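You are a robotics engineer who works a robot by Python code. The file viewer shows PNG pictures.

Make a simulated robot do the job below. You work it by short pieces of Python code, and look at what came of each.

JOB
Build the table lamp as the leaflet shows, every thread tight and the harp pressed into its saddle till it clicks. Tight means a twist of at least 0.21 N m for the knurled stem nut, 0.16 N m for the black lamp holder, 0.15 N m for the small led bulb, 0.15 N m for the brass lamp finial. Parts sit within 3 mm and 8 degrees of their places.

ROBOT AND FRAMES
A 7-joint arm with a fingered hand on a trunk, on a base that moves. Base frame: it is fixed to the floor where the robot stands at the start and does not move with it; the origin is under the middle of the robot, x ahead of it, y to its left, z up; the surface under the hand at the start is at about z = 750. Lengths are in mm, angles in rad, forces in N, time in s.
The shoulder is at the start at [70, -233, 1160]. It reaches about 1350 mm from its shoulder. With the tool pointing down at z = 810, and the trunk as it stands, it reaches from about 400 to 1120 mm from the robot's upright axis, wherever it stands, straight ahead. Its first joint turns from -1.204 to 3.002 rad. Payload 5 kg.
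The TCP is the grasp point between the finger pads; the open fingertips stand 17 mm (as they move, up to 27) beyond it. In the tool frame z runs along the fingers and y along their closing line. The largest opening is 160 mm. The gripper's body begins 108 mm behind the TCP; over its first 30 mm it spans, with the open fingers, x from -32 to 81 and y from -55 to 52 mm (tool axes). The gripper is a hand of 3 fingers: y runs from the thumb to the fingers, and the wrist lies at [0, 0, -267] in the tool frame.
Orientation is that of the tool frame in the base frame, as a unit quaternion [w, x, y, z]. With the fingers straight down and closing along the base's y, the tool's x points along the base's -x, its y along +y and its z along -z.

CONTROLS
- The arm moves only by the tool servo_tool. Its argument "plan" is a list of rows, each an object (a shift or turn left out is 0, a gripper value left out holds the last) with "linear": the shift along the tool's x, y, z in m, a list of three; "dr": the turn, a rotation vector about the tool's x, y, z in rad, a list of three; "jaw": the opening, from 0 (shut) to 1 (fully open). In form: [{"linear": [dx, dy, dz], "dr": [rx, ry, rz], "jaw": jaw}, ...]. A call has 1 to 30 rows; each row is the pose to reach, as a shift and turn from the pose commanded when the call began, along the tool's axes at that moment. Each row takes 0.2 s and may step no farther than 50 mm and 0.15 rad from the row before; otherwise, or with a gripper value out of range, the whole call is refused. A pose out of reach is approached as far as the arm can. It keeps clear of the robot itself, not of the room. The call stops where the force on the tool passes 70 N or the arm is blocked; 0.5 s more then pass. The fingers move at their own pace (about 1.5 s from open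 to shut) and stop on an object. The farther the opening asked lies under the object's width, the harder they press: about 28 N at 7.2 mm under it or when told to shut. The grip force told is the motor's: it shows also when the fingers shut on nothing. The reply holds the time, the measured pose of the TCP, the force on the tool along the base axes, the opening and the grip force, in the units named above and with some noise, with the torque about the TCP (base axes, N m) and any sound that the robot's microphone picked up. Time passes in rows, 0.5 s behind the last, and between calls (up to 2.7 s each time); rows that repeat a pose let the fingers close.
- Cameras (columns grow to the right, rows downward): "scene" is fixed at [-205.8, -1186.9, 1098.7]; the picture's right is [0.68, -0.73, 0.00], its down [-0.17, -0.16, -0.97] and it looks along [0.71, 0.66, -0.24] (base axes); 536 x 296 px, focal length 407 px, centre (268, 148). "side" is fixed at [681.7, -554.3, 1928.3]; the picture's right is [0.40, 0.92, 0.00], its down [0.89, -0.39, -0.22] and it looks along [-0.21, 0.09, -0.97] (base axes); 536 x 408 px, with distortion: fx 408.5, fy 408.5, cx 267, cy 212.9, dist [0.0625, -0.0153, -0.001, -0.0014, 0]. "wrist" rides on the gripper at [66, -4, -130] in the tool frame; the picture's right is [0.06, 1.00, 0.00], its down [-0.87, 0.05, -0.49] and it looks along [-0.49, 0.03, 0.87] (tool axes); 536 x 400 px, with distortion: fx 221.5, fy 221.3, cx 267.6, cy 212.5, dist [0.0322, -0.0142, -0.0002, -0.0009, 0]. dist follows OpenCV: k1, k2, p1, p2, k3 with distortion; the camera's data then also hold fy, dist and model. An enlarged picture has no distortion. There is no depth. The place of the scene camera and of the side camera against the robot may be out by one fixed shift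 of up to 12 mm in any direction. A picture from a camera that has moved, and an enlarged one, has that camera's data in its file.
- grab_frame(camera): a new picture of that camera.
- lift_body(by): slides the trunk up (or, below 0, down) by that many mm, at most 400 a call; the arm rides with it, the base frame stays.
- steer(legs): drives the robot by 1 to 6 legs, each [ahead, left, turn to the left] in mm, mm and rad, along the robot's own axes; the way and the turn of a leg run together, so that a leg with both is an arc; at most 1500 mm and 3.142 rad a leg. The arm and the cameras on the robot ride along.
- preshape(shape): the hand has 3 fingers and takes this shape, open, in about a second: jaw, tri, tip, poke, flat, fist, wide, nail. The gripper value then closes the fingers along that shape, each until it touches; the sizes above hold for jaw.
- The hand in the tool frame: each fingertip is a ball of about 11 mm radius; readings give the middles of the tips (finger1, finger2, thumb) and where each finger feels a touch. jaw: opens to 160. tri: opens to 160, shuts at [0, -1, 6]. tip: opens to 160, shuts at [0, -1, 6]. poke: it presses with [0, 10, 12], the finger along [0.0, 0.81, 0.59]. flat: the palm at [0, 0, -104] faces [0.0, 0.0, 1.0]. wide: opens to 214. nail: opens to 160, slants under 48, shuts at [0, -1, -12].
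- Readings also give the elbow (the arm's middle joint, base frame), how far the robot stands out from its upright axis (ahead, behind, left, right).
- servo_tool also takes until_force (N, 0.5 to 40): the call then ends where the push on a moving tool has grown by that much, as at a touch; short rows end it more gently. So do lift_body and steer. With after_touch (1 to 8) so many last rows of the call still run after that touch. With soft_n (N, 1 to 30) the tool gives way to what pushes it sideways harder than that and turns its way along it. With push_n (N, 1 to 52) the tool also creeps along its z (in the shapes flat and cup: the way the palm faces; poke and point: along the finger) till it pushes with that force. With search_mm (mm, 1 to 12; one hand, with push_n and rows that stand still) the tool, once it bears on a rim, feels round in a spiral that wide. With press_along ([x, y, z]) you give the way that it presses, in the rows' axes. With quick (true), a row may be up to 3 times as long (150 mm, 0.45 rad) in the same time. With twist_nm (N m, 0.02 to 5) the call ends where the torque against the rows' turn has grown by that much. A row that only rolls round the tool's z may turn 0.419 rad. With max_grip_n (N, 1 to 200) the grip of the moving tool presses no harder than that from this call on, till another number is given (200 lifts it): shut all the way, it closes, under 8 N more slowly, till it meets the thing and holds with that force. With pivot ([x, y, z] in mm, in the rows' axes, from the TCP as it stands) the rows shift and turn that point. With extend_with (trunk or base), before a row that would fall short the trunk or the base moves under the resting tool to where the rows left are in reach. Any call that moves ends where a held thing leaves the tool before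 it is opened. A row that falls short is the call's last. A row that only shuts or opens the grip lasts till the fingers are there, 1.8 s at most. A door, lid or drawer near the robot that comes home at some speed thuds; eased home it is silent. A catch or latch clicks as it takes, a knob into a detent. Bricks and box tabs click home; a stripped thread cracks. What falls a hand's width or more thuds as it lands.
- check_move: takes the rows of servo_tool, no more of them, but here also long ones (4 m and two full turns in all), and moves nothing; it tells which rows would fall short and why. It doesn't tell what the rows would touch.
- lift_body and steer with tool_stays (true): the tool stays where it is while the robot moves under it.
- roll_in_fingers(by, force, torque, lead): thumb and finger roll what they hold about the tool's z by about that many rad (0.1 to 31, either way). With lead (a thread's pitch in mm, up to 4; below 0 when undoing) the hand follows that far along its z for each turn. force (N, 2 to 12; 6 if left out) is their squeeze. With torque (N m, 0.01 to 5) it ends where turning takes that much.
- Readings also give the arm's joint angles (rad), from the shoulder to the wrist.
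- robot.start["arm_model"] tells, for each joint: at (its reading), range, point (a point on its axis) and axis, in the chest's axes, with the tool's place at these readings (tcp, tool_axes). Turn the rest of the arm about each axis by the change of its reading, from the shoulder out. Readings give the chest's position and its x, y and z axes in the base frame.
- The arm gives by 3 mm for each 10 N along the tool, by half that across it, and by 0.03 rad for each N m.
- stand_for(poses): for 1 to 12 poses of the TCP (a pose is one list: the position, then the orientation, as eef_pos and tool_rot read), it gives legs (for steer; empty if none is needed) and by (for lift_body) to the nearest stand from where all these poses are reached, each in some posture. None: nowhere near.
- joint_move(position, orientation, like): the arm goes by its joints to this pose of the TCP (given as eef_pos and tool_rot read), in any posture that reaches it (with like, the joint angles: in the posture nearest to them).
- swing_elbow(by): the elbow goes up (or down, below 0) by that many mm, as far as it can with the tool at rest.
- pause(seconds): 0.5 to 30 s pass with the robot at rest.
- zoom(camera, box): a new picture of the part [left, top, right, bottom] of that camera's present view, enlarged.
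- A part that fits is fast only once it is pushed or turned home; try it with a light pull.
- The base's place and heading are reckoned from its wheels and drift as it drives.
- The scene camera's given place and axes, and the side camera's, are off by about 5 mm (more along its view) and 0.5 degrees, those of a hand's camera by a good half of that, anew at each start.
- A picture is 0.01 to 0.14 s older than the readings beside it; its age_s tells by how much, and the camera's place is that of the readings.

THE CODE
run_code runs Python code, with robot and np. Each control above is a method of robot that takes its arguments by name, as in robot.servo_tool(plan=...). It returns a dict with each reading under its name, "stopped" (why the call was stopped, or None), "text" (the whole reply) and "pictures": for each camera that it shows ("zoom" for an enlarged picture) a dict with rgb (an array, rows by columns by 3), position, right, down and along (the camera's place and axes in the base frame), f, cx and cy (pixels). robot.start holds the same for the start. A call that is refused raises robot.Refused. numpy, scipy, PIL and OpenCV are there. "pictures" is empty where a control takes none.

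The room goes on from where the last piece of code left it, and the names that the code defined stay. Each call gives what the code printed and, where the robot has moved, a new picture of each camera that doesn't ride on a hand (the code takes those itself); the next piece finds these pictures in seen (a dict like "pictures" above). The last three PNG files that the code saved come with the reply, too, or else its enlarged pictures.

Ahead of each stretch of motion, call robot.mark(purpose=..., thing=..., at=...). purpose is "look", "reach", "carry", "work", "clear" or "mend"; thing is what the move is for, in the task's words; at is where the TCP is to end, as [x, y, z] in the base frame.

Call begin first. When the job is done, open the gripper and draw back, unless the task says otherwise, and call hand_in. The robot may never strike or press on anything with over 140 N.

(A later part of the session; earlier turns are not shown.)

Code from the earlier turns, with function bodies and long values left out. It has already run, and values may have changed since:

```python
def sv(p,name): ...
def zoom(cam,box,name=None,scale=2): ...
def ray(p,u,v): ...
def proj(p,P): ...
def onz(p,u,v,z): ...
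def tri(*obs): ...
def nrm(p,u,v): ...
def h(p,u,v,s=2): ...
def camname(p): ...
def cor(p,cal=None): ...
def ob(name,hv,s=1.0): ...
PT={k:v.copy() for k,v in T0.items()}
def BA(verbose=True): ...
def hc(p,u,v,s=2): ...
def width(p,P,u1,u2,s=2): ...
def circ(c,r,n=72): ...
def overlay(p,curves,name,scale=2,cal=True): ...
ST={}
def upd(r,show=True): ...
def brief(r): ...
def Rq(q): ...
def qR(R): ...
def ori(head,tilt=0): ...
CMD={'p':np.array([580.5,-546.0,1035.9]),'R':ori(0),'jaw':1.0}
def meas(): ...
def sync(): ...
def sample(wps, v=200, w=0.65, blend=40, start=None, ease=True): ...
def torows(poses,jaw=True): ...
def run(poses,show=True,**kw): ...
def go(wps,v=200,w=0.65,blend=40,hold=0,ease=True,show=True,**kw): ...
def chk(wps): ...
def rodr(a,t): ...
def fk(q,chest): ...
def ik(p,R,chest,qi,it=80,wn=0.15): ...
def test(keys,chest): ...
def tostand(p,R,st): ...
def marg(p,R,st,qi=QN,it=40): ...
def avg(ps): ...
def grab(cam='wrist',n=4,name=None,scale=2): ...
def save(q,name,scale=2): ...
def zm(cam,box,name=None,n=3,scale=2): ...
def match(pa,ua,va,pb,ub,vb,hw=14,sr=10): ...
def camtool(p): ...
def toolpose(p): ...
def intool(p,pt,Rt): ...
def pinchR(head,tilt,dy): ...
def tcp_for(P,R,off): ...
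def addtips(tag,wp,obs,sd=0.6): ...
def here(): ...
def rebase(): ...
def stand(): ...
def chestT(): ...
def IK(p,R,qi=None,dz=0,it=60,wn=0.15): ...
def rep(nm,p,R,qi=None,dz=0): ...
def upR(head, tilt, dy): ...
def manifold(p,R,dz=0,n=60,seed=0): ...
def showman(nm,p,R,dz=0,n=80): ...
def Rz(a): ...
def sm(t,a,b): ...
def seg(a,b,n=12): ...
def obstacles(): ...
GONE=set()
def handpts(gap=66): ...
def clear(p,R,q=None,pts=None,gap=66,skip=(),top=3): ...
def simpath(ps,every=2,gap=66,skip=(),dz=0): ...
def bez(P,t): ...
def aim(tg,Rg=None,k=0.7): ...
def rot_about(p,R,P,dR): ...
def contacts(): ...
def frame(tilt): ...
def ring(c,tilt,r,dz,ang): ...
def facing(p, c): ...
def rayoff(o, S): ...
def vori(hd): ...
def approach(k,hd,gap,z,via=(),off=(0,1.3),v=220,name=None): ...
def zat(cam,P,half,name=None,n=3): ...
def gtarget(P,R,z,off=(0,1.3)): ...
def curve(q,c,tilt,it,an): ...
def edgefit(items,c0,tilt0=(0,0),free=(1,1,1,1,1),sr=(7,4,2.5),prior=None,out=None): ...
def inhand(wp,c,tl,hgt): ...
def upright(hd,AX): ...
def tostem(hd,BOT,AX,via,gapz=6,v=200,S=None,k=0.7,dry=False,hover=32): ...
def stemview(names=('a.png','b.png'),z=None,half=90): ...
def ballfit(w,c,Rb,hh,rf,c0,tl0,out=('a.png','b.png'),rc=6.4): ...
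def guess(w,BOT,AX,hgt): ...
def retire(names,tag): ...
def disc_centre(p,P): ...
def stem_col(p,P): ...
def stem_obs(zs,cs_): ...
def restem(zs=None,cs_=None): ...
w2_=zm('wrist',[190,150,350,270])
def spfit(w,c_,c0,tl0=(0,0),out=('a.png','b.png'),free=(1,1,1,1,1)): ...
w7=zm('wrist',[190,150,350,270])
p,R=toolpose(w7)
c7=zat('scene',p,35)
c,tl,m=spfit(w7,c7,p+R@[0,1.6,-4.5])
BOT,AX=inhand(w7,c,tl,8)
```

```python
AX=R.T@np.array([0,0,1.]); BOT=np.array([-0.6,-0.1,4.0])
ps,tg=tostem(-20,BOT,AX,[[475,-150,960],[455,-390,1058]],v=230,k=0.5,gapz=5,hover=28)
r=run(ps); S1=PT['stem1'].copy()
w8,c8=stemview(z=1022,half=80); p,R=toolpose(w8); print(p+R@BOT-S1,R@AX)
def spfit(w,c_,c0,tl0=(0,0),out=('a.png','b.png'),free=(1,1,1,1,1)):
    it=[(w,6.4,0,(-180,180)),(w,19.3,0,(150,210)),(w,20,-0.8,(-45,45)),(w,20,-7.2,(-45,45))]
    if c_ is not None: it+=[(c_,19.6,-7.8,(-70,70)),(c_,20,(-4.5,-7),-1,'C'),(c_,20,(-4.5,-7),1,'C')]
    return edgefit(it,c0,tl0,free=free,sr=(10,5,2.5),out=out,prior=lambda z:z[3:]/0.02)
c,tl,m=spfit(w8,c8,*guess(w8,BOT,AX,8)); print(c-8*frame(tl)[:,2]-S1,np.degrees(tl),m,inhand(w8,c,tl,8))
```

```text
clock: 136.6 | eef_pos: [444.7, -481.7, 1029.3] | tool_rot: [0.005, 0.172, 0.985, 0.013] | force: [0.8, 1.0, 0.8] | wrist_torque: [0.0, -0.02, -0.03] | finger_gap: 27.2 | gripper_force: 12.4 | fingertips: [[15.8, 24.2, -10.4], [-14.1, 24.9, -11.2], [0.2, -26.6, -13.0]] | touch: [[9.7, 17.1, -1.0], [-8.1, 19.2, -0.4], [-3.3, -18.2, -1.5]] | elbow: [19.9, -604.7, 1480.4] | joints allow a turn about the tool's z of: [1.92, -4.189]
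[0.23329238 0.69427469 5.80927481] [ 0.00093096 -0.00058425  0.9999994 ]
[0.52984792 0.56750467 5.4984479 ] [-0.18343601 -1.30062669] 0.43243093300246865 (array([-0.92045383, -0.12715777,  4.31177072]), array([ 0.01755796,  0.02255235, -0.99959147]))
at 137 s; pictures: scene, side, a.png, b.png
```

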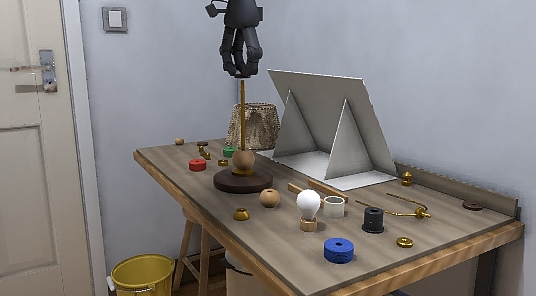

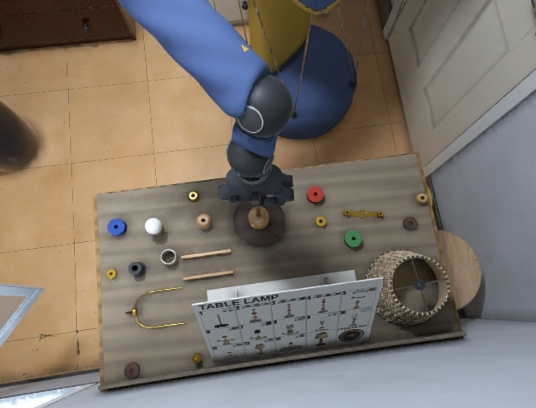

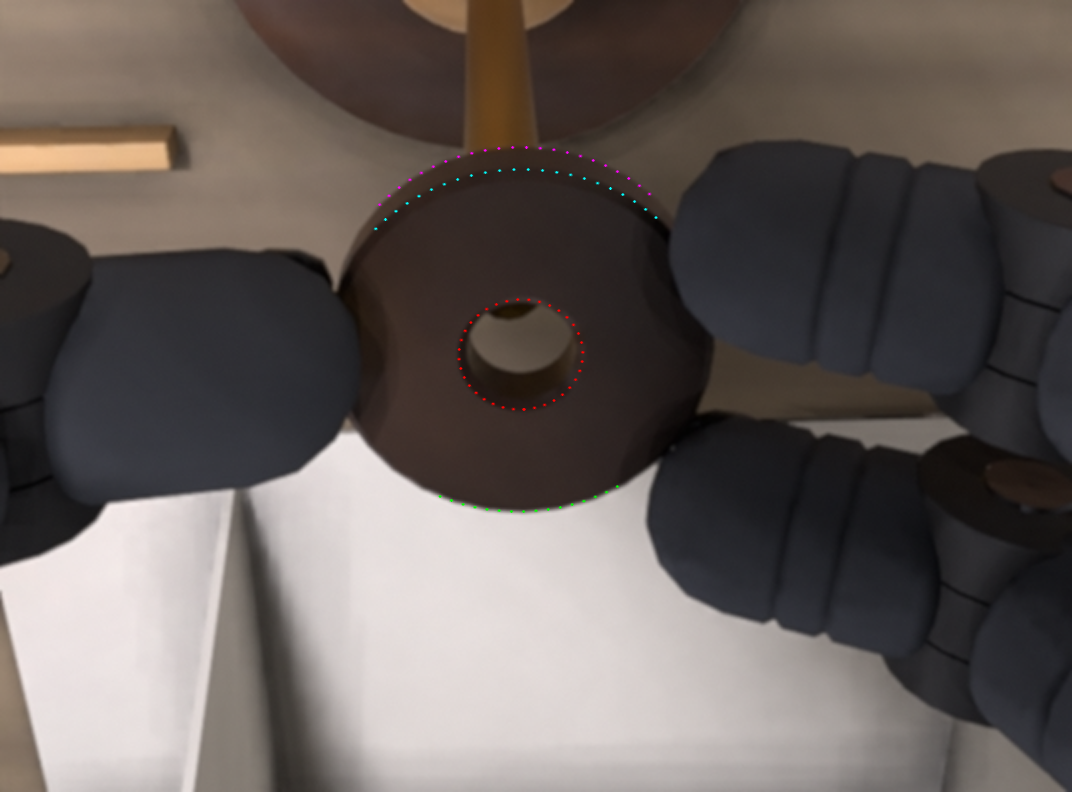

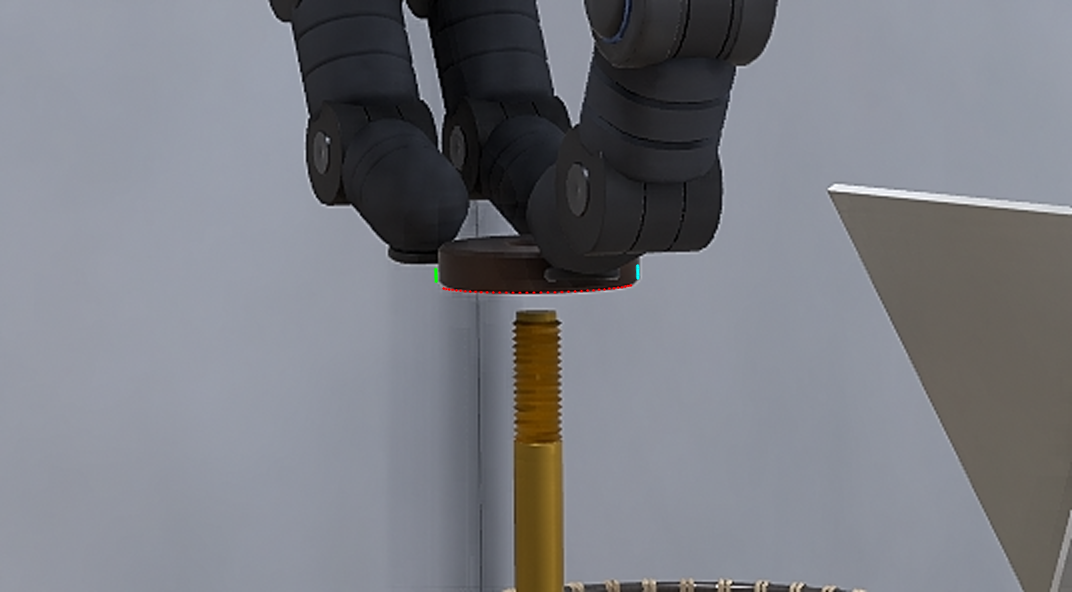

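```python
ow=rayoff(hc(w8,502,140),S1); print(ow,rayoff(hc(c8,537,330),S1))
off=c-8*frame(tl)[:,2]-S1-ow*0.7; off[2]=0; print(off)
def thread(off,zend,f=5,v=25,drift=(0,0)):
    p=CMD['p']-off; dz=here()[0][2]-zend
    ps=[(p+[0,0,-0.5],CMD['R'],CMD['jaw'])]+[(p+[0,0,-z],CMD['R'],CMD['jaw']) for z in(3,6,9)]
    ps+=sample([(p+[drift[0],drift[1],-dz],)],v=v,start=ps[-1],ease=False)
    r=run(ps,until_force=f); print(here()[0]); return r
r=thread(off,920)
c8=zm('scene',[195,70,295,170],'b.png')
```

```text
[-0.05615245 -0.22509395  0.        ] [-0.03041645  0.02827046 -0.        ]
[0.56915464 0.72507044 0.        ]
clock: 138.5 | eef_pos: [444.6, -485.2, 1012.7] | tool_rot: [0.005, 0.172, 0.985, 0.013] | force: [-1.1, 1.7, -0.4] | wrist_torque: [-0.02, -0.03, 0.02] | finger_gap: 27.3 | gripper_force: 12.1 | fingertips: [[15.8, 24.2, -10.4], [-14.1, 24.9, -11.2], [0.2, -26.6, -13.0]] | touch: [[9.1, 17.7, -0.8], [-8.7, 18.8, -0.3], [-2.9, -18.6, -2.4]] | elbow: [27.9, -610.1, 1471.3] | joints allow a turn about the tool's z of: [1.92, -4.189] | stopped in row 7: the force on the tool changed by as much as was asked; the commanded pose now lies on the row's line, as far along as the tool got
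[ 445.58218435 -484.55493484 1012.77984521]
at 138 s; pictures: scene, side, b.png
```

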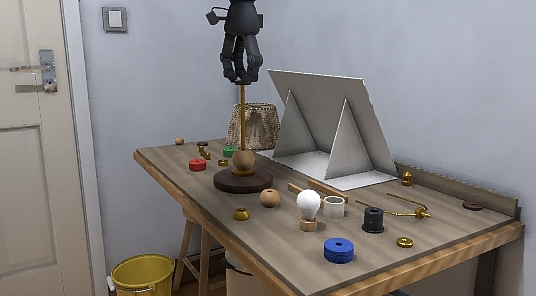

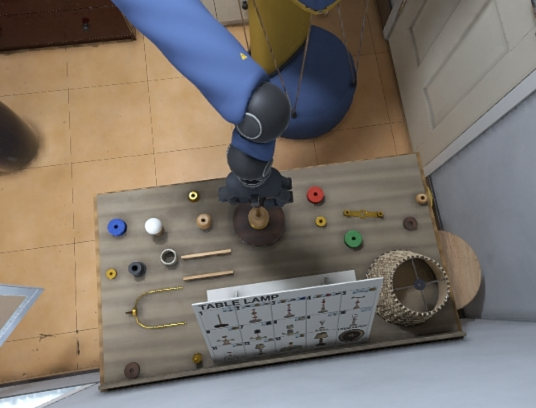

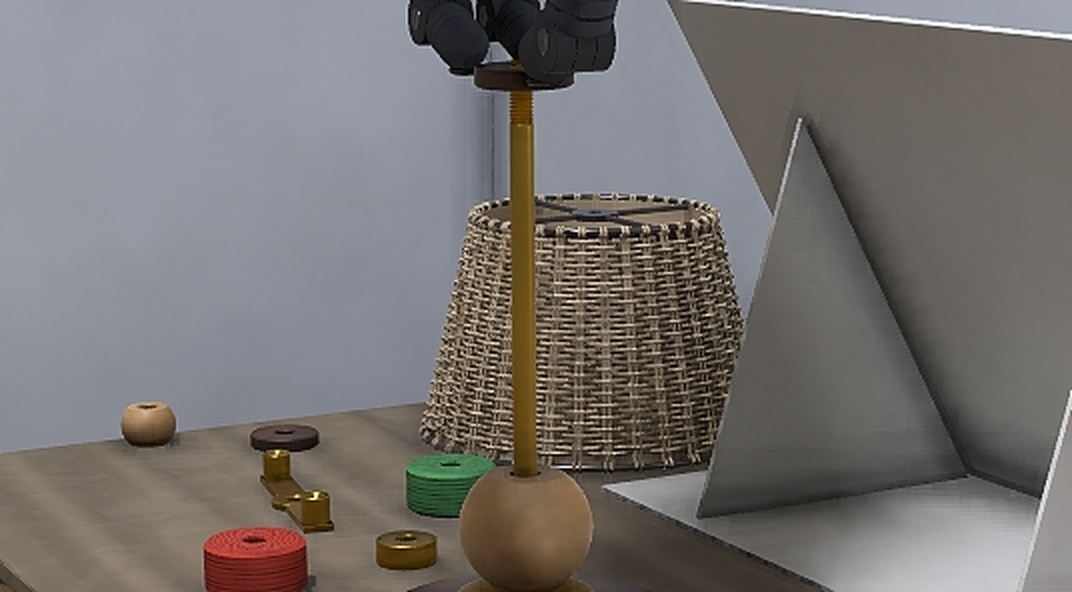

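```python
def slide(zend,f=7,tries=4):
    for i in range(tries):
        F=np.array(ST.get('force')[:2]); sh=np.r_[np.clip(F*0.45,-1.5,1.5),0] if np.linalg.norm(F)>1.5 else np.zeros(3)
        p=CMD['p']+sh; dz=here()[0][2]-zend
        if dz<1.5: break
        ps=[(p+[0,0,-2],CMD['R'],CMD['jaw'])]; ps+=sample([(p+[0,0,-dz],)],v=25,start=ps[-1],ease=False)
        r=run(ps,until_force=f)
        if not r['stopped'] or r['force'][2]>3 or 'left the tool' in r['stopped']: break
    print(here()[0])
slide(920)
c8=zm('scene',[195,70,295,170],'b.png')
```

```text
clock: 142.9 | eef_pos: [443.2, -484.4, 920.6] | tool_rot: [0.005, 0.172, 0.985, 0.013] | force: [0.2, 0.0, 0.0] | wrist_torque: [0.0, -0.03, -0.04] | finger_gap: 27.2 | gripper_force: 12.0 | fingertips: [[15.8, 24.2, -10.4], [-14.1, 24.9, -11.2], [-0.5, -27.3, -12.2]] | touch: [[8.7, 16.9, -0.6], [-8.1, 18.9, -1.0], [-3.1, -19.4, -2.1]] | elbow: [48.5, -635.1, 1422.7] | joints allow a turn about the tool's z of: [1.92, -4.189]
[ 444.13720847 -484.77067346  921.01827699]
at 143 s; pictures: scene, side, b.png
```

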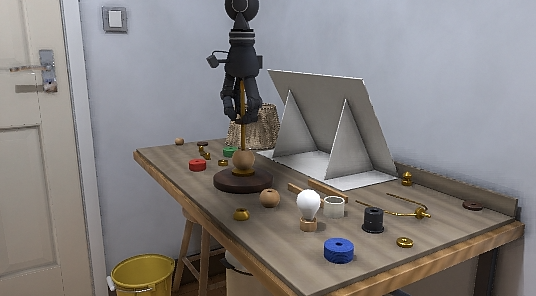

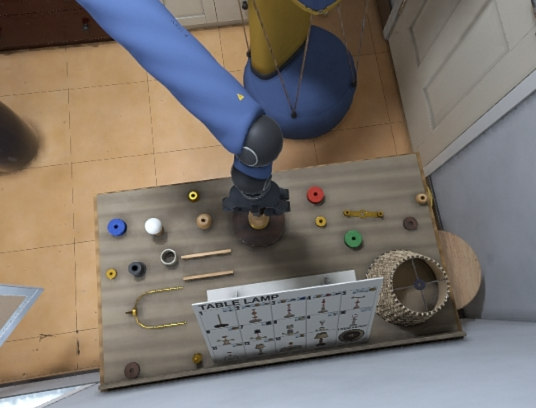

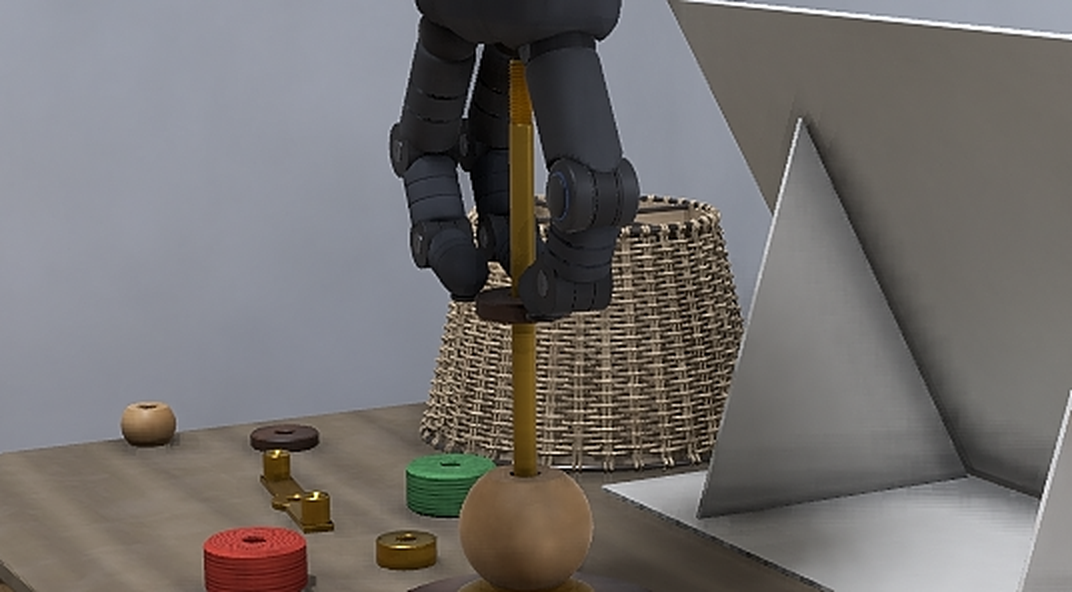

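```python
def handpts(gap=66):
    P=[];y=gap/2+11.3; u=np.clip((70-gap)/22,0,1); zt=5.5-17.5*u; yd=y+(14+11*u)*(1 if gap<100 else max(0,(160-gap)/60)); yp=min(66+(gap-48)*0.2,88) if gap>48 else 66-(48-gap)*0.33
    for x,s,r_,ex in((15,1,11,0),(-15,1,11,0),(0,-1,12.5,8)):
        J=[(x,s*y,zt),(x,s*(yd+ex*0.3),-16),(x,s*(yp+ex),-51),(x,s*32,-106)]
        for a,b in zip(J[:-1],J[1:]): P+=[(*q,r_+(1.5 if a[2]<-13 else 0)) for q in seg(a,b,4)]
    for x in(-15,15):
        for yy in np.linspace(-38,35,5):
            for z in(-121,-135,-150): P.append((x,yy,z,17))
    P+=[(-41,0,-127,9),(-41,0,-136,9),(68,-4,-132,17),(50,-4,-135,12),(0,0,-185,38),(0,0,-210,38),(0,0,-240,36),(0,0,-267,38)]
    return np.array(P)
def leave_and_go(k,hd,gap,z,via,relgap,off=(0,1.6),ztop=1046,v=230,P=None,check=True):
    R=vori(hd); tg=gtarget(PT[k] if P is None else P,R,z,off); p0,R0=CMD['p'].copy(),CMD['R']
    ps=[(p0,R0,relgap/160)]*2
    ps+=sample([(np.r_[p0[:2],ztop],R0,relgap)],v=200,start=ps[-1])[:-1]
    ps+=sample(list(via)+[(tg+[0,0,35],R,gap),(tg,R,gap)],v=v,blend=60,start=ps[-1]); ps+=[ps[-1]]*2
    if check: simpath(ps[2:],3); print(len(ps),robot.check_move(plan=torows(ps[:30],False))['text'].split('\n')[0])
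    return ps,tg,R
for hd in(10,30,50): print(hd,clear(gtarget(PT['blue'],vori(hd),765),vori(hd),gap=54,skip=('blue',),top=4))
ps,tg,R=leave_and_go('blue',35,54,812,[([425,-535,1058],None,48),([335,-770,985],vori(25),54)],45)
```

```text
10 [(-3, 'table'), (23, 'bulb'), (99, 'holder'), (110, 'sleeve')]
30 [(-3, 'table'), (44, 'bulb'), (91, 'holder'), (129, 'sleeve')]
50 [(-3, 'table'), (65, 'bulb'), (66, 'holder'), (138, 'sleeve')]
0 [ 444. -484.  937.] e0 m0.36 j5 [ 0.3  2.1 -0.6  2.  -1.1  0.4  1. ] [  50. -625. 1440.] [(18, 'stem'), (157, 'ballM'), (171, 'leaflet')]
3 [ 444. -484. 1032.] e0 m0.29 j2 [ 0.3  2.3 -0.5  1.9 -1.1  0.6  1. ] [  24. -587. 1505.] [(26, 'stem'), (186, 'leaflet'), (245, 'strut0.2')]
6 [ 407. -582. 1044.] e0 m0.23 j2 [ 0.4  2.3 -0.7  1.9 -1.1  0.6  0.7] [ -24. -588. 1518.] [(44, 'stem'), (204, 'leaflet'), (234, 'bulb')]
9 [ 363. -697. 1008.] e0 m0.22 j2 [ 0.4  2.3 -1.   1.8 -1.   0.6  0.1] [ -44. -598. 1509.] [(153, 'stem'), (166, 'bulb'), (210, 'ballM')]
12 [ 326. -797.  945.] e0 m0.27 j2 [ 0.4  2.3 -1.2  1.6 -0.9  0.6 -0.3] [ -38. -619. 1480.] [(106, 'bulb'), (156, 'blue'), (158, 'holder')]
15 [ 305. -864.  832.] e0 m0.40 j2 [ 0.5  2.2 -1.4  1.5 -0.8  0.6 -0.5] [ -11. -654. 1415.] [(43, 'blue'), (55, 'bulb'), (64, 'table')]
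18 [ 305. -864.  812.] e0 m0.43 j2 [ 0.5  2.1 -1.4  1.5 -0.8  0.5 -0.5] [  -7. -659. 1403.] [(24, 'blue'), (44, 'table'), (50, 'bulb')]
21 every row is in reach
at 143 s; pictures: scene, side
```

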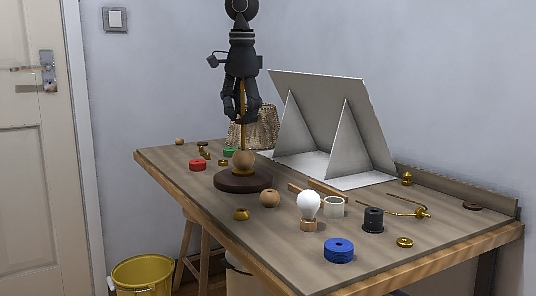

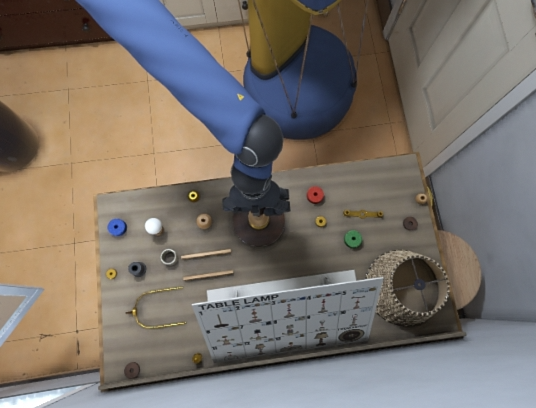

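```python
def release(thing,relgap,ztop=1046,n=2):
    p0,R0=CMD['p'].copy(),CMD['R']
    robot.mark(purpose='clear',thing=thing,at=[float(p0[0]),float(p0[1]),ztop])
    ps=[(p0,R0,relgap/160)]*n; ps+=sample([(np.r_[p0[:2],ztop],R0,relgap)],v=200,start=ps[-1])
    return run(ps)
def reach(thing,P,hd,gap,z,via,off=(0,1.6),v=230,zg=767,check=False,hover=30):
    R=vori(hd); tg=gtarget(P,R,z,off)
    p,Rh=here(); CMD['p']=CMD['p']+0.6*(p-CMD['p']); CMD['R']=Rh
    ps=sample(list(via)+[(tg+[0,0,hover],R,gap),(tg,R,gap)],v=v,blend=60); ps+=[ps[-1]]
    if check: simpath(ps,3); print(len(ps),robot.check_move(plan=torows(ps[:30],False))['text'].split('\n')[0]); return
    robot.mark(purpose='reach',thing=thing,at=[float(tg[0]),float(tg[1]),zg])
    r=run(ps); print('off',(here()[0]-tg).round(1)); return R
release('dark spacer',45); GONE.add('sp2')
R=reach('blue disc',PT['blue'],35,54,805,[([425,-545,1052],None,48),([335,-770,975],vori(25),54)])
w1_=zat('wrist',PT['blue'],100); c1_=zat('scene',PT['blue'],45); c2_=zm('scene',[200,130,290,180],'c.png'); S1=restem()
def discfit(w,c_,r_,hgt,c0,tl0=(0,0),free=(1,1,1,0,0),out=('a.png','b.png'),ch=0.6,sides=None,sr=(10,5,2.5),rc=6.4):
    it=[(w,rc,0,(-180,180)),(w,r_-ch,0,(150,210)),(w,r_,-ch,(-45,45)),(w,r_,-hgt+ch,(-45,45))]
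    if c_ is not None:
        it+=[(c_,r_-0.3,-hgt+0.2,(-60,60))]+[(c_,r_,sides or (-2,-hgt+2),s,'C') for s in(-1,1)]
    return edgefit(it,c0,tl0,free=free,sr=sr,out=out,prior=lambda z:z[3:]/0.02)
c,tl,m=discfit(w1_,c1_,24,22.5,PT['blue']); print(c,PT['blue'],m)
```

```text
clock: 145.5 | eef_pos: [444.2, -483.5, 1045.9] | tool_rot: [0.005, 0.173, 0.985, 0.012] | force: [0.0, -0.2, 0.1] | wrist_torque: [0.04, 0.02, -0.03] | finger_gap: 46.7 | gripper_force: 0.0 | fingertips: [[14.4, 32.6, -10.8], [-15.0, 33.1, -10.5], [0.5, -35.1, -12.3]] | elbow: [18.8, -602.7, 1485.8] | joints allow a turn about the tool's z of: [1.92, -4.014]
clock: 149.3 | eef_pos: [302.6, -861.3, 808.2] | tool_rot: [-0.003, -0.3, 0.954, 0.008] | force: [-0.4, -0.9, 0.7] | wrist_torque: [-0.02, -0.01, 0.0] | finger_gap: 52.4 | gripper_force: 0.1 | fingertips: [[15.3, 37.6, -7.0], [-15.1, 37.2, -6.7], [0.2, -38.8, -10.4]] | elbow: [-11.1, -654.5, 1412.7] | joints allow a turn about the tool's z of: [3.84, -3.491]
off [-2.6  2.4  2.5]
stem moved: side [-0.59  0.92  0.  ] n 291 scene lateral -1.06 vs -1.06
[ 304.48802469 -862.31119696  784.8829382 ] [ 304.11545457 -862.30415691  784.93003533] 0.7488293818052154
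at 149 s; pictures: scene, side, c.png, a.png, b.png
```

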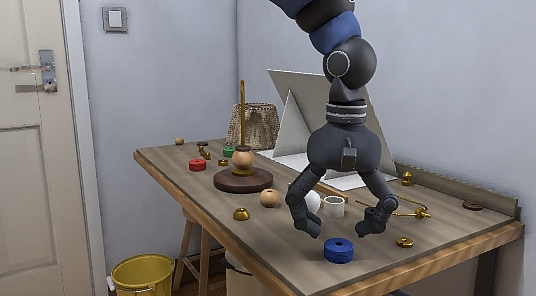

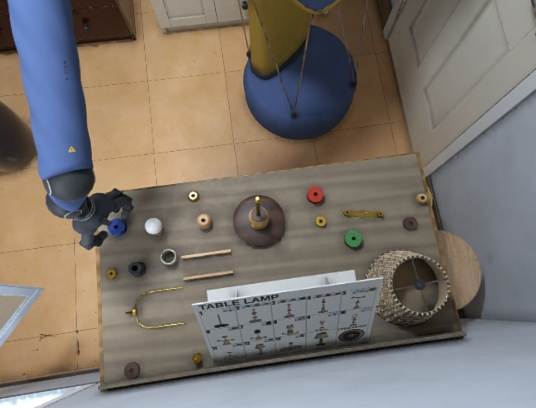

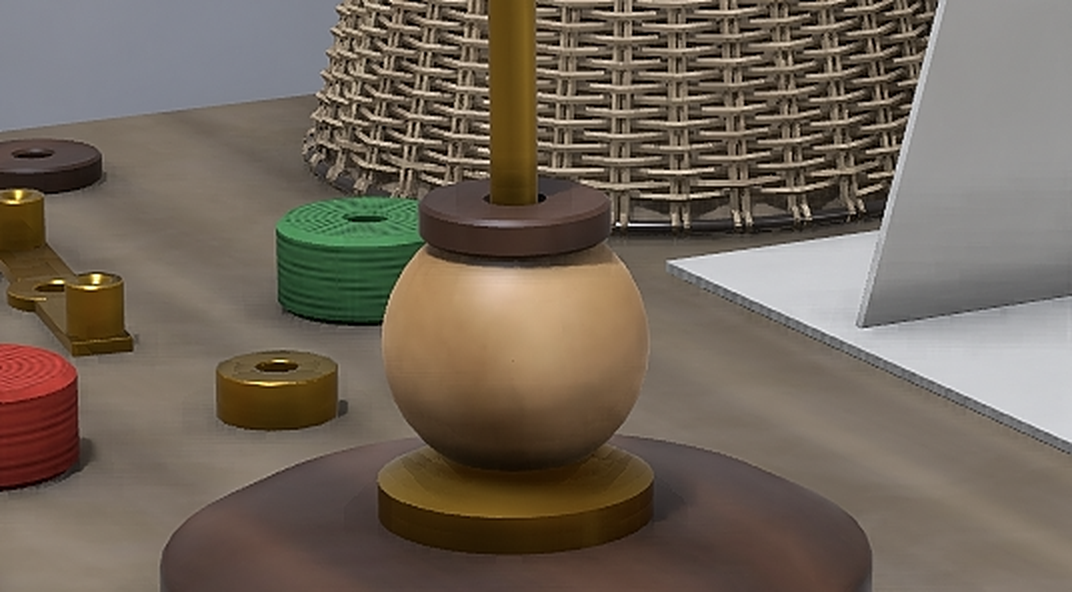

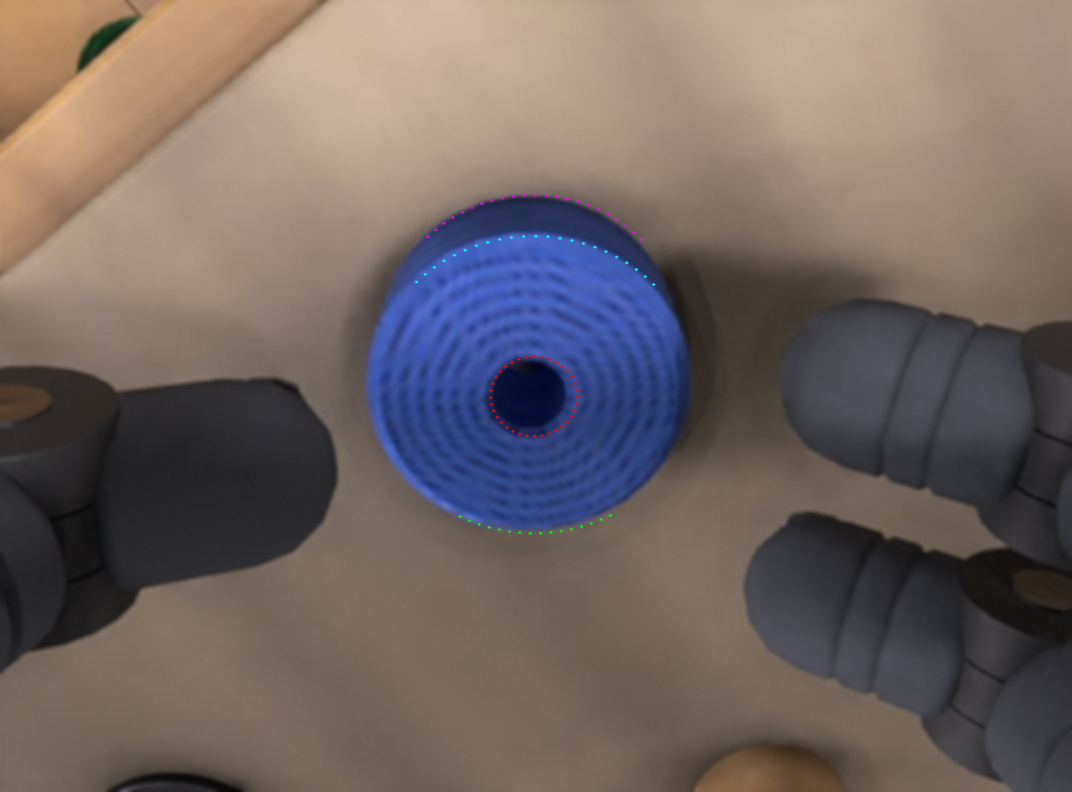

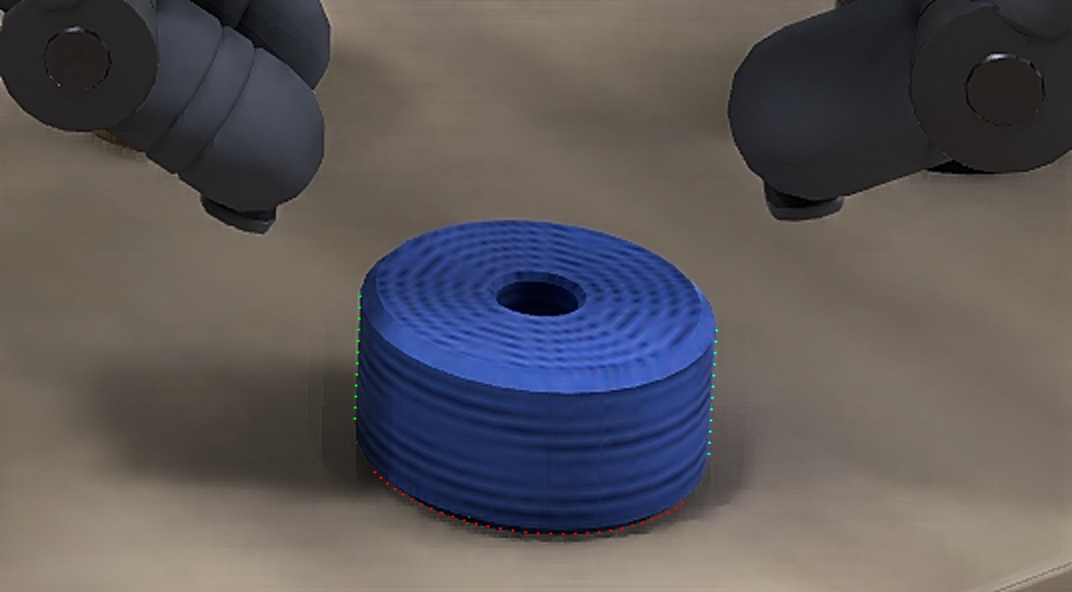

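```python
tg=gtarget(c,R,771.5); pc,Rc=aim(tg,R,0.6)
ps=sample([(pc+[0,0,22],Rc),(pc,Rc)],v=70,blend=10); ps+=[ps[-1]]
r=run(ps); e=here()[0]-tg; print(e)
p=CMD['p']-e*0.9+[0,0,-5.3]
r=run([(CMD['p']-e*0.9+[0,0,-2],Rc,48/160),(p,Rc,45/160)]+[(p,Rc,0.0)]*3,max_grip_n=14); contacts()
```

```text
clock: 150.5 | eef_pos: [306.4, -864.9, 771.2] | tool_rot: [-0.004, -0.3, 0.954, 0.008] | force: [0.4, 0.4, 0.1] | wrist_torque: [-0.02, -0.02, -0.01] | finger_gap: 52.4 | gripper_force: 0.1 | fingertips: [[15.3, 37.6, -7.0], [-15.1, 37.2, -6.7], [0.2, -38.8, -10.4]] | elbow: [-2.9, -665.0, 1388.8] | joints allow a turn about the tool's z of: [3.84, -3.491]
[ 1.10749802  0.03820161 -0.64866897]
clock: 152.0 | eef_pos: [302.8, -864.1, 764.8] | tool_rot: [-0.004, -0.3, 0.954, 0.008] | force: [-0.5, 0.7, 0.7] | mean force: [0.2, 0.17, 0.2] | wrist_torque: [0.02, -0.03, 0.02] | finger_gap: 44.6 | gripper_force: 14.1 | fingertips: [[14.5, 32.9, -10.1], [-15.7, 34.7, -9.6], [0.5, -27.8, -13.7]] | touch: [[11.0, 26.3, -9.7], [-11.7, 26.4, -9.4], [0.0, -17.8, -11.7]] | elbow: [-2.6, -667.5, 1384.4] | joints allow a turn about the tool's z of: [3.84, -3.491]
[ 303.7 -862.6  765.6] [array([ 273.1, -844. ,  776.2]), array([ 296.9, -825.3,  775.7]), array([ 319.3, -885.8,  778.9])]
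[array([ 6.6, -3.4, -0.5]), array([ 1.5, -9.1, -0.3]), array([-5.3,  8.5, -1.9])]
at 152 s; pictures: scene, side
```

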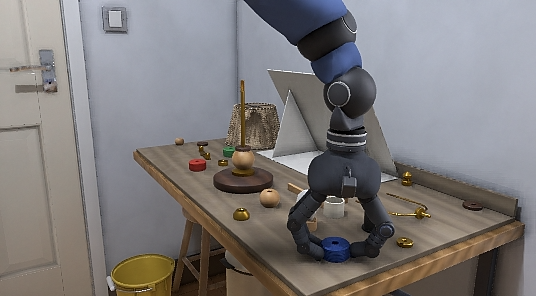

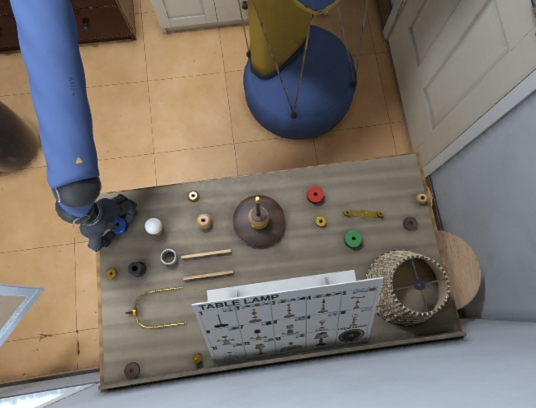

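```python
w7=zm('wrist',[180,150,380,300]); p,R=toolpose(w7)
c,tl,m=discfit(w7,None,24,23,p+R@[-0.3,5.3,-19.7],free=(1,1,0,0,0),ch=2,out=['c.png']); BOT,AX=inhand(w7,c,tl,23); print(BOT,AX,m)
p0=CMD['p'].copy()
ps,tg=tostem(-20,BOT,AX,[p0+[0,0,110],[400,-620,1062]],v=220,k=0.5,gapz=6,hover=28)
ps=[(p0+[0,0,4],CMD['R'],0.0)]+ps
robot.mark(purpose='carry',thing='blue disc',at=[float(a) for a in tg])
r=run(ps); S1=PT['stem1'].copy()
w8,c8=stemview(z=1030,half=100); p,R=toolpose(w8); print(p+R@BOT-S1,R@AX)
c,tl,m=discfit(w8,c8,24,23,*guess(w8,BOT,AX,23),free=(1,1,1,1,1),ch=2,sides=(-19,-21)); print(c-23*frame(tl)[:,2]-S1,np.degrees(tl),m,inhand(w8,c,tl,23))
```

```text
[-1.5601328   6.14447271  3.31246103] [ 0.00209291  0.01482473 -0.99988792] 0.7988752563599631
clock: 156.9 | eef_pos: [442.4, -489.2, 1027.7] | tool_rot: [0.001, 0.172, 0.985, 0.006] | force: [-0.5, -0.1, 0.9] | wrist_torque: [-0.03, -0.03, 0.0] | finger_gap: 44.4 | gripper_force: 14.1 | fingertips: [[14.5, 32.9, -10.1], [-15.7, 34.7, -9.6], [-0.4, -27.4, -13.1]] | touch: [[11.8, 25.0, -10.3], [-12.7, 26.7, -9.3], [-0.2, -18.4, -13.4]] | elbow: [23.5, -592.0, 1495.6] | joints allow a turn about the tool's z of: [1.92, -4.014]
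[ 2.10152461 -1.01486044  6.03302921] [-0.00097034  0.00333368  0.99999397]
[ 1.79612817 -1.51422583  6.15592705] [ 0.10659715 -0.14391312] 0.35931029342895426 (array([-1.44159503,  5.57276906,  3.18269051]), array([ 0.00178698,  0.00941574, -0.99995407]))
at 157 s; pictures: scene, side, c.png, a.png, b.png
```

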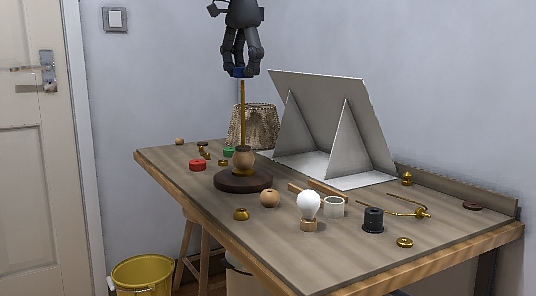

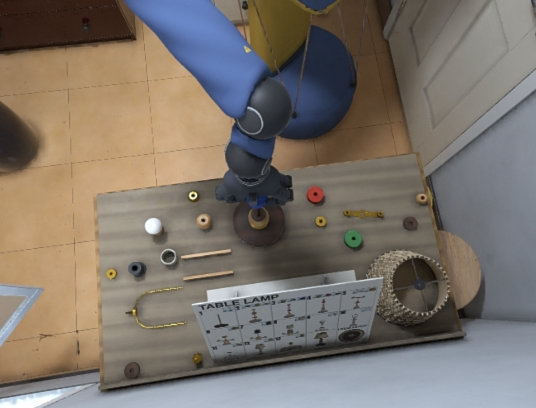

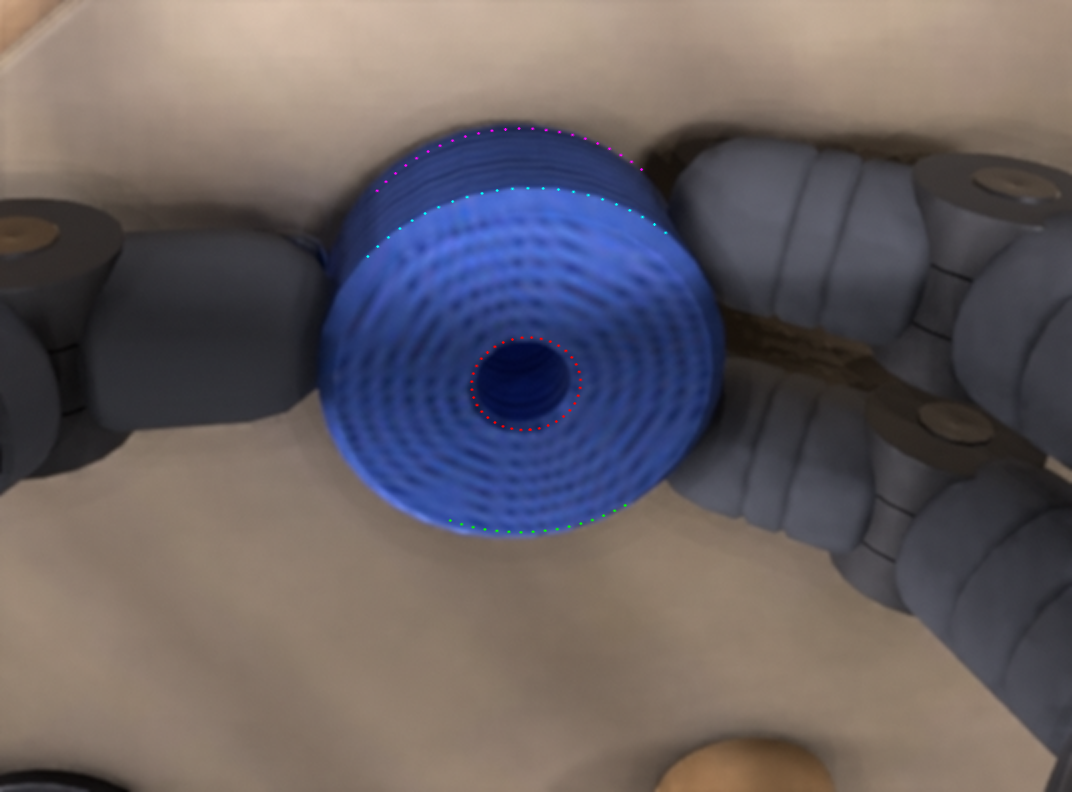

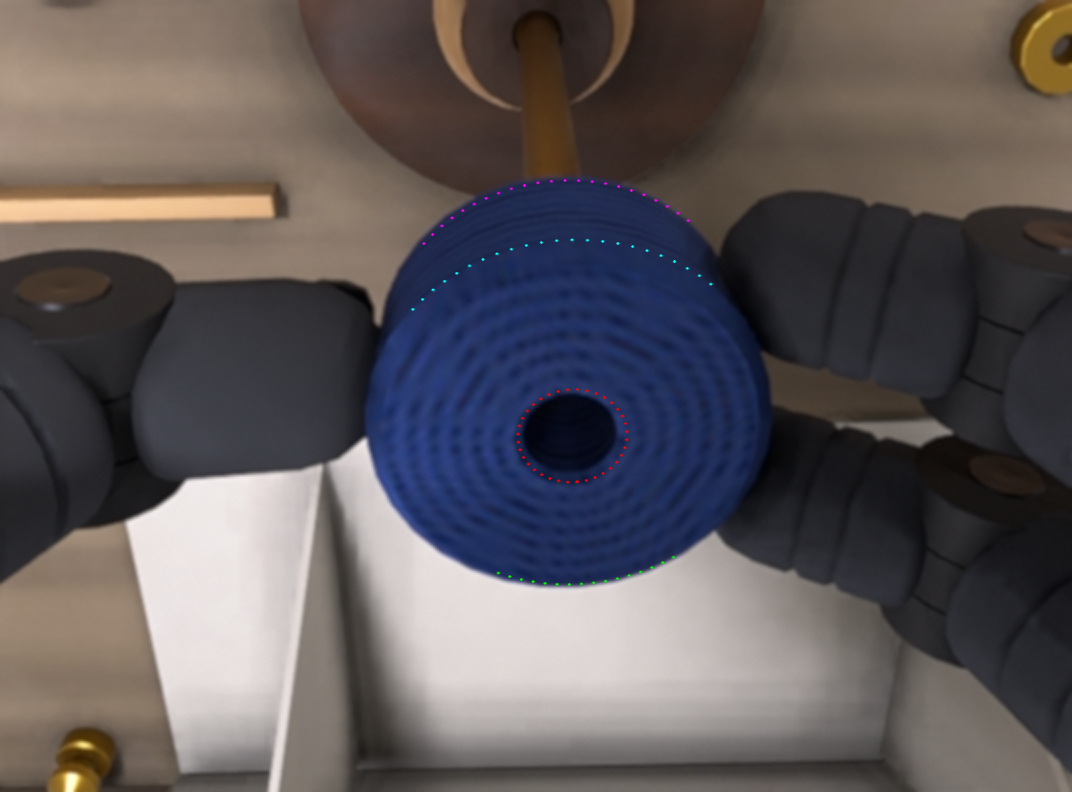

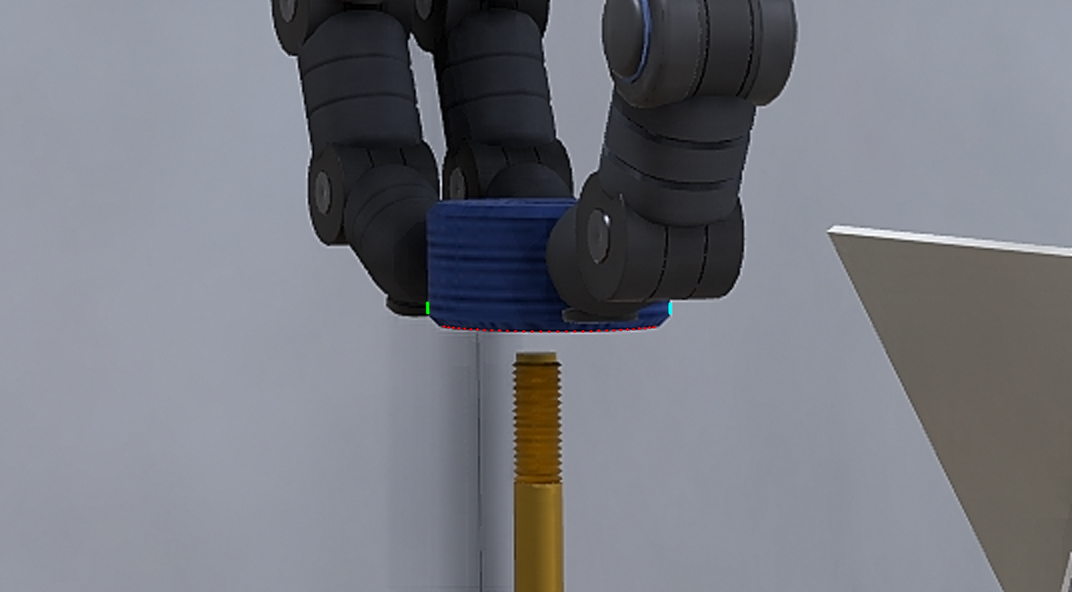

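```python
ow=rayoff(hc(w8,552,172),S1); print(ow)
off=c-23*frame(tl)[:,2]-S1-ow*0.6; off[2]=0; off+=[0.2,-0.4,0]; print(off)
r=thread(off,920,f=6)
if r['stopped'] and here()[0][2]<1015: slide(920)
c8=zm('scene',[195,70,295,170],'b.png')
```

```text
[-0.08834615 -0.50344624  0.        ]
[ 2.04913587 -1.61215808  0.        ]
clock: 161.0 | eef_pos: [440.6, -487.1, 959.7] | tool_rot: [0.001, 0.172, 0.985, 0.006] | force: [2.3, -0.6, -1.2] | wrist_torque: [0.06, 0.08, -0.01] | finger_gap: 44.4 | gripper_force: 14.3 | fingertips: [[14.5, 32.9, -10.1], [-15.7, 34.7, -9.6], [-0.4, -27.4, -13.1]] | touch: [[11.1, 24.7, -10.6], [-13.6, 27.4, -10.2], [-0.7, -16.9, -12.9]] | elbow: [38.8, -616.4, 1459.7] | joints allow a turn about the tool's z of: [1.92, -4.189] | stopped in row 18: the force on the tool changed by as much as was asked; the commanded pose now lies on the row's line, as far along as the tool got
[ 440.85048313 -487.47441933  959.31623044]
clock: 163.2 | eef_pos: [442.8, -488.8, 920.5] | tool_rot: [0.0, 0.171, 0.985, 0.006] | force: [-1.4, -1.0, 0.0] | wrist_torque: [0.03, -0.03, 0.05] | finger_gap: 44.5 | gripper_force: 13.4 | fingertips: [[14.5, 32.9, -10.1], [-15.7, 34.7, -9.6], [-0.2, -28.1, -14.4]] | touch: [[11.6, 24.6, -10.5], [-13.2, 26.1, -10.5], [0.4, -17.8, -13.5]] | elbow: [53.2, -624.0, 1437.1] | joints allow a turn about the tool's z of: [1.92, -4.189]
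[ 443.3837175  -488.71451816  920.69791894]
at 163 s; pictures: scene, side, b.png
```

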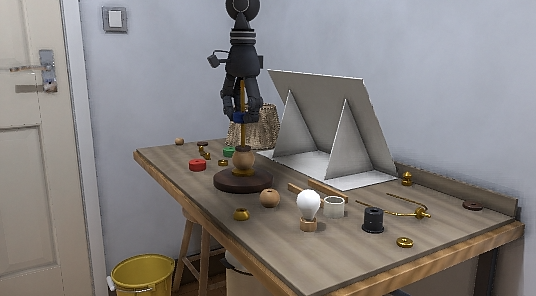

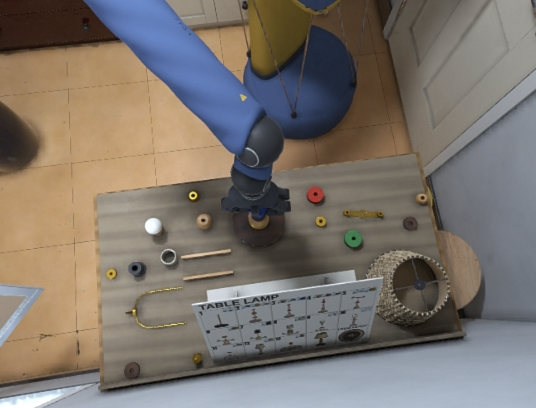

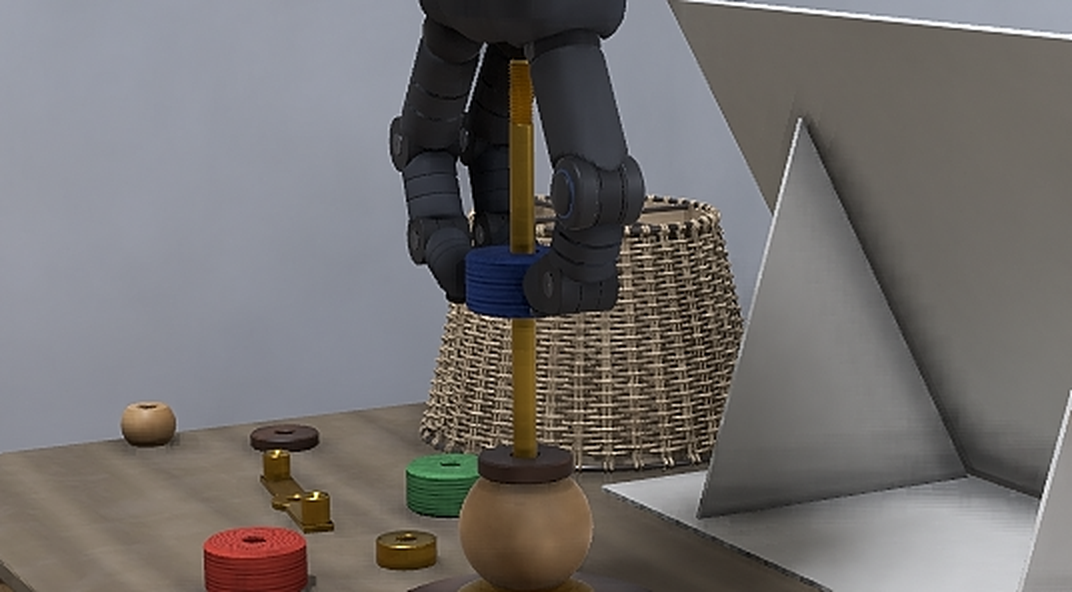

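```python
release('blue disc',58); GONE.add('blue')
zsh=zm('side',[350,235,470,327],'a.png'); csh=zm('scene',[205,95,305,155],'b.png')
```

```text
clock: 165.9 | eef_pos: [443.7, -489.5, 1045.1] | tool_rot: [0.001, 0.171, 0.985, 0.005] | force: [-0.1, -0.3, -0.4] | wrist_torque: [-0.02, -0.03, -0.01] | finger_gap: 57.8 | gripper_force: 0.0 | fingertips: [[14.9, 39.4, -4.6], [-14.5, 39.1, -4.6], [-0.5, -40.7, -4.6]] | elbow: [19.5, -589.7, 1499.0] | joints allow a turn about the tool's z of: [2.094, -4.014]
at 166 s; pictures: scene, side, a.png, b.png
```

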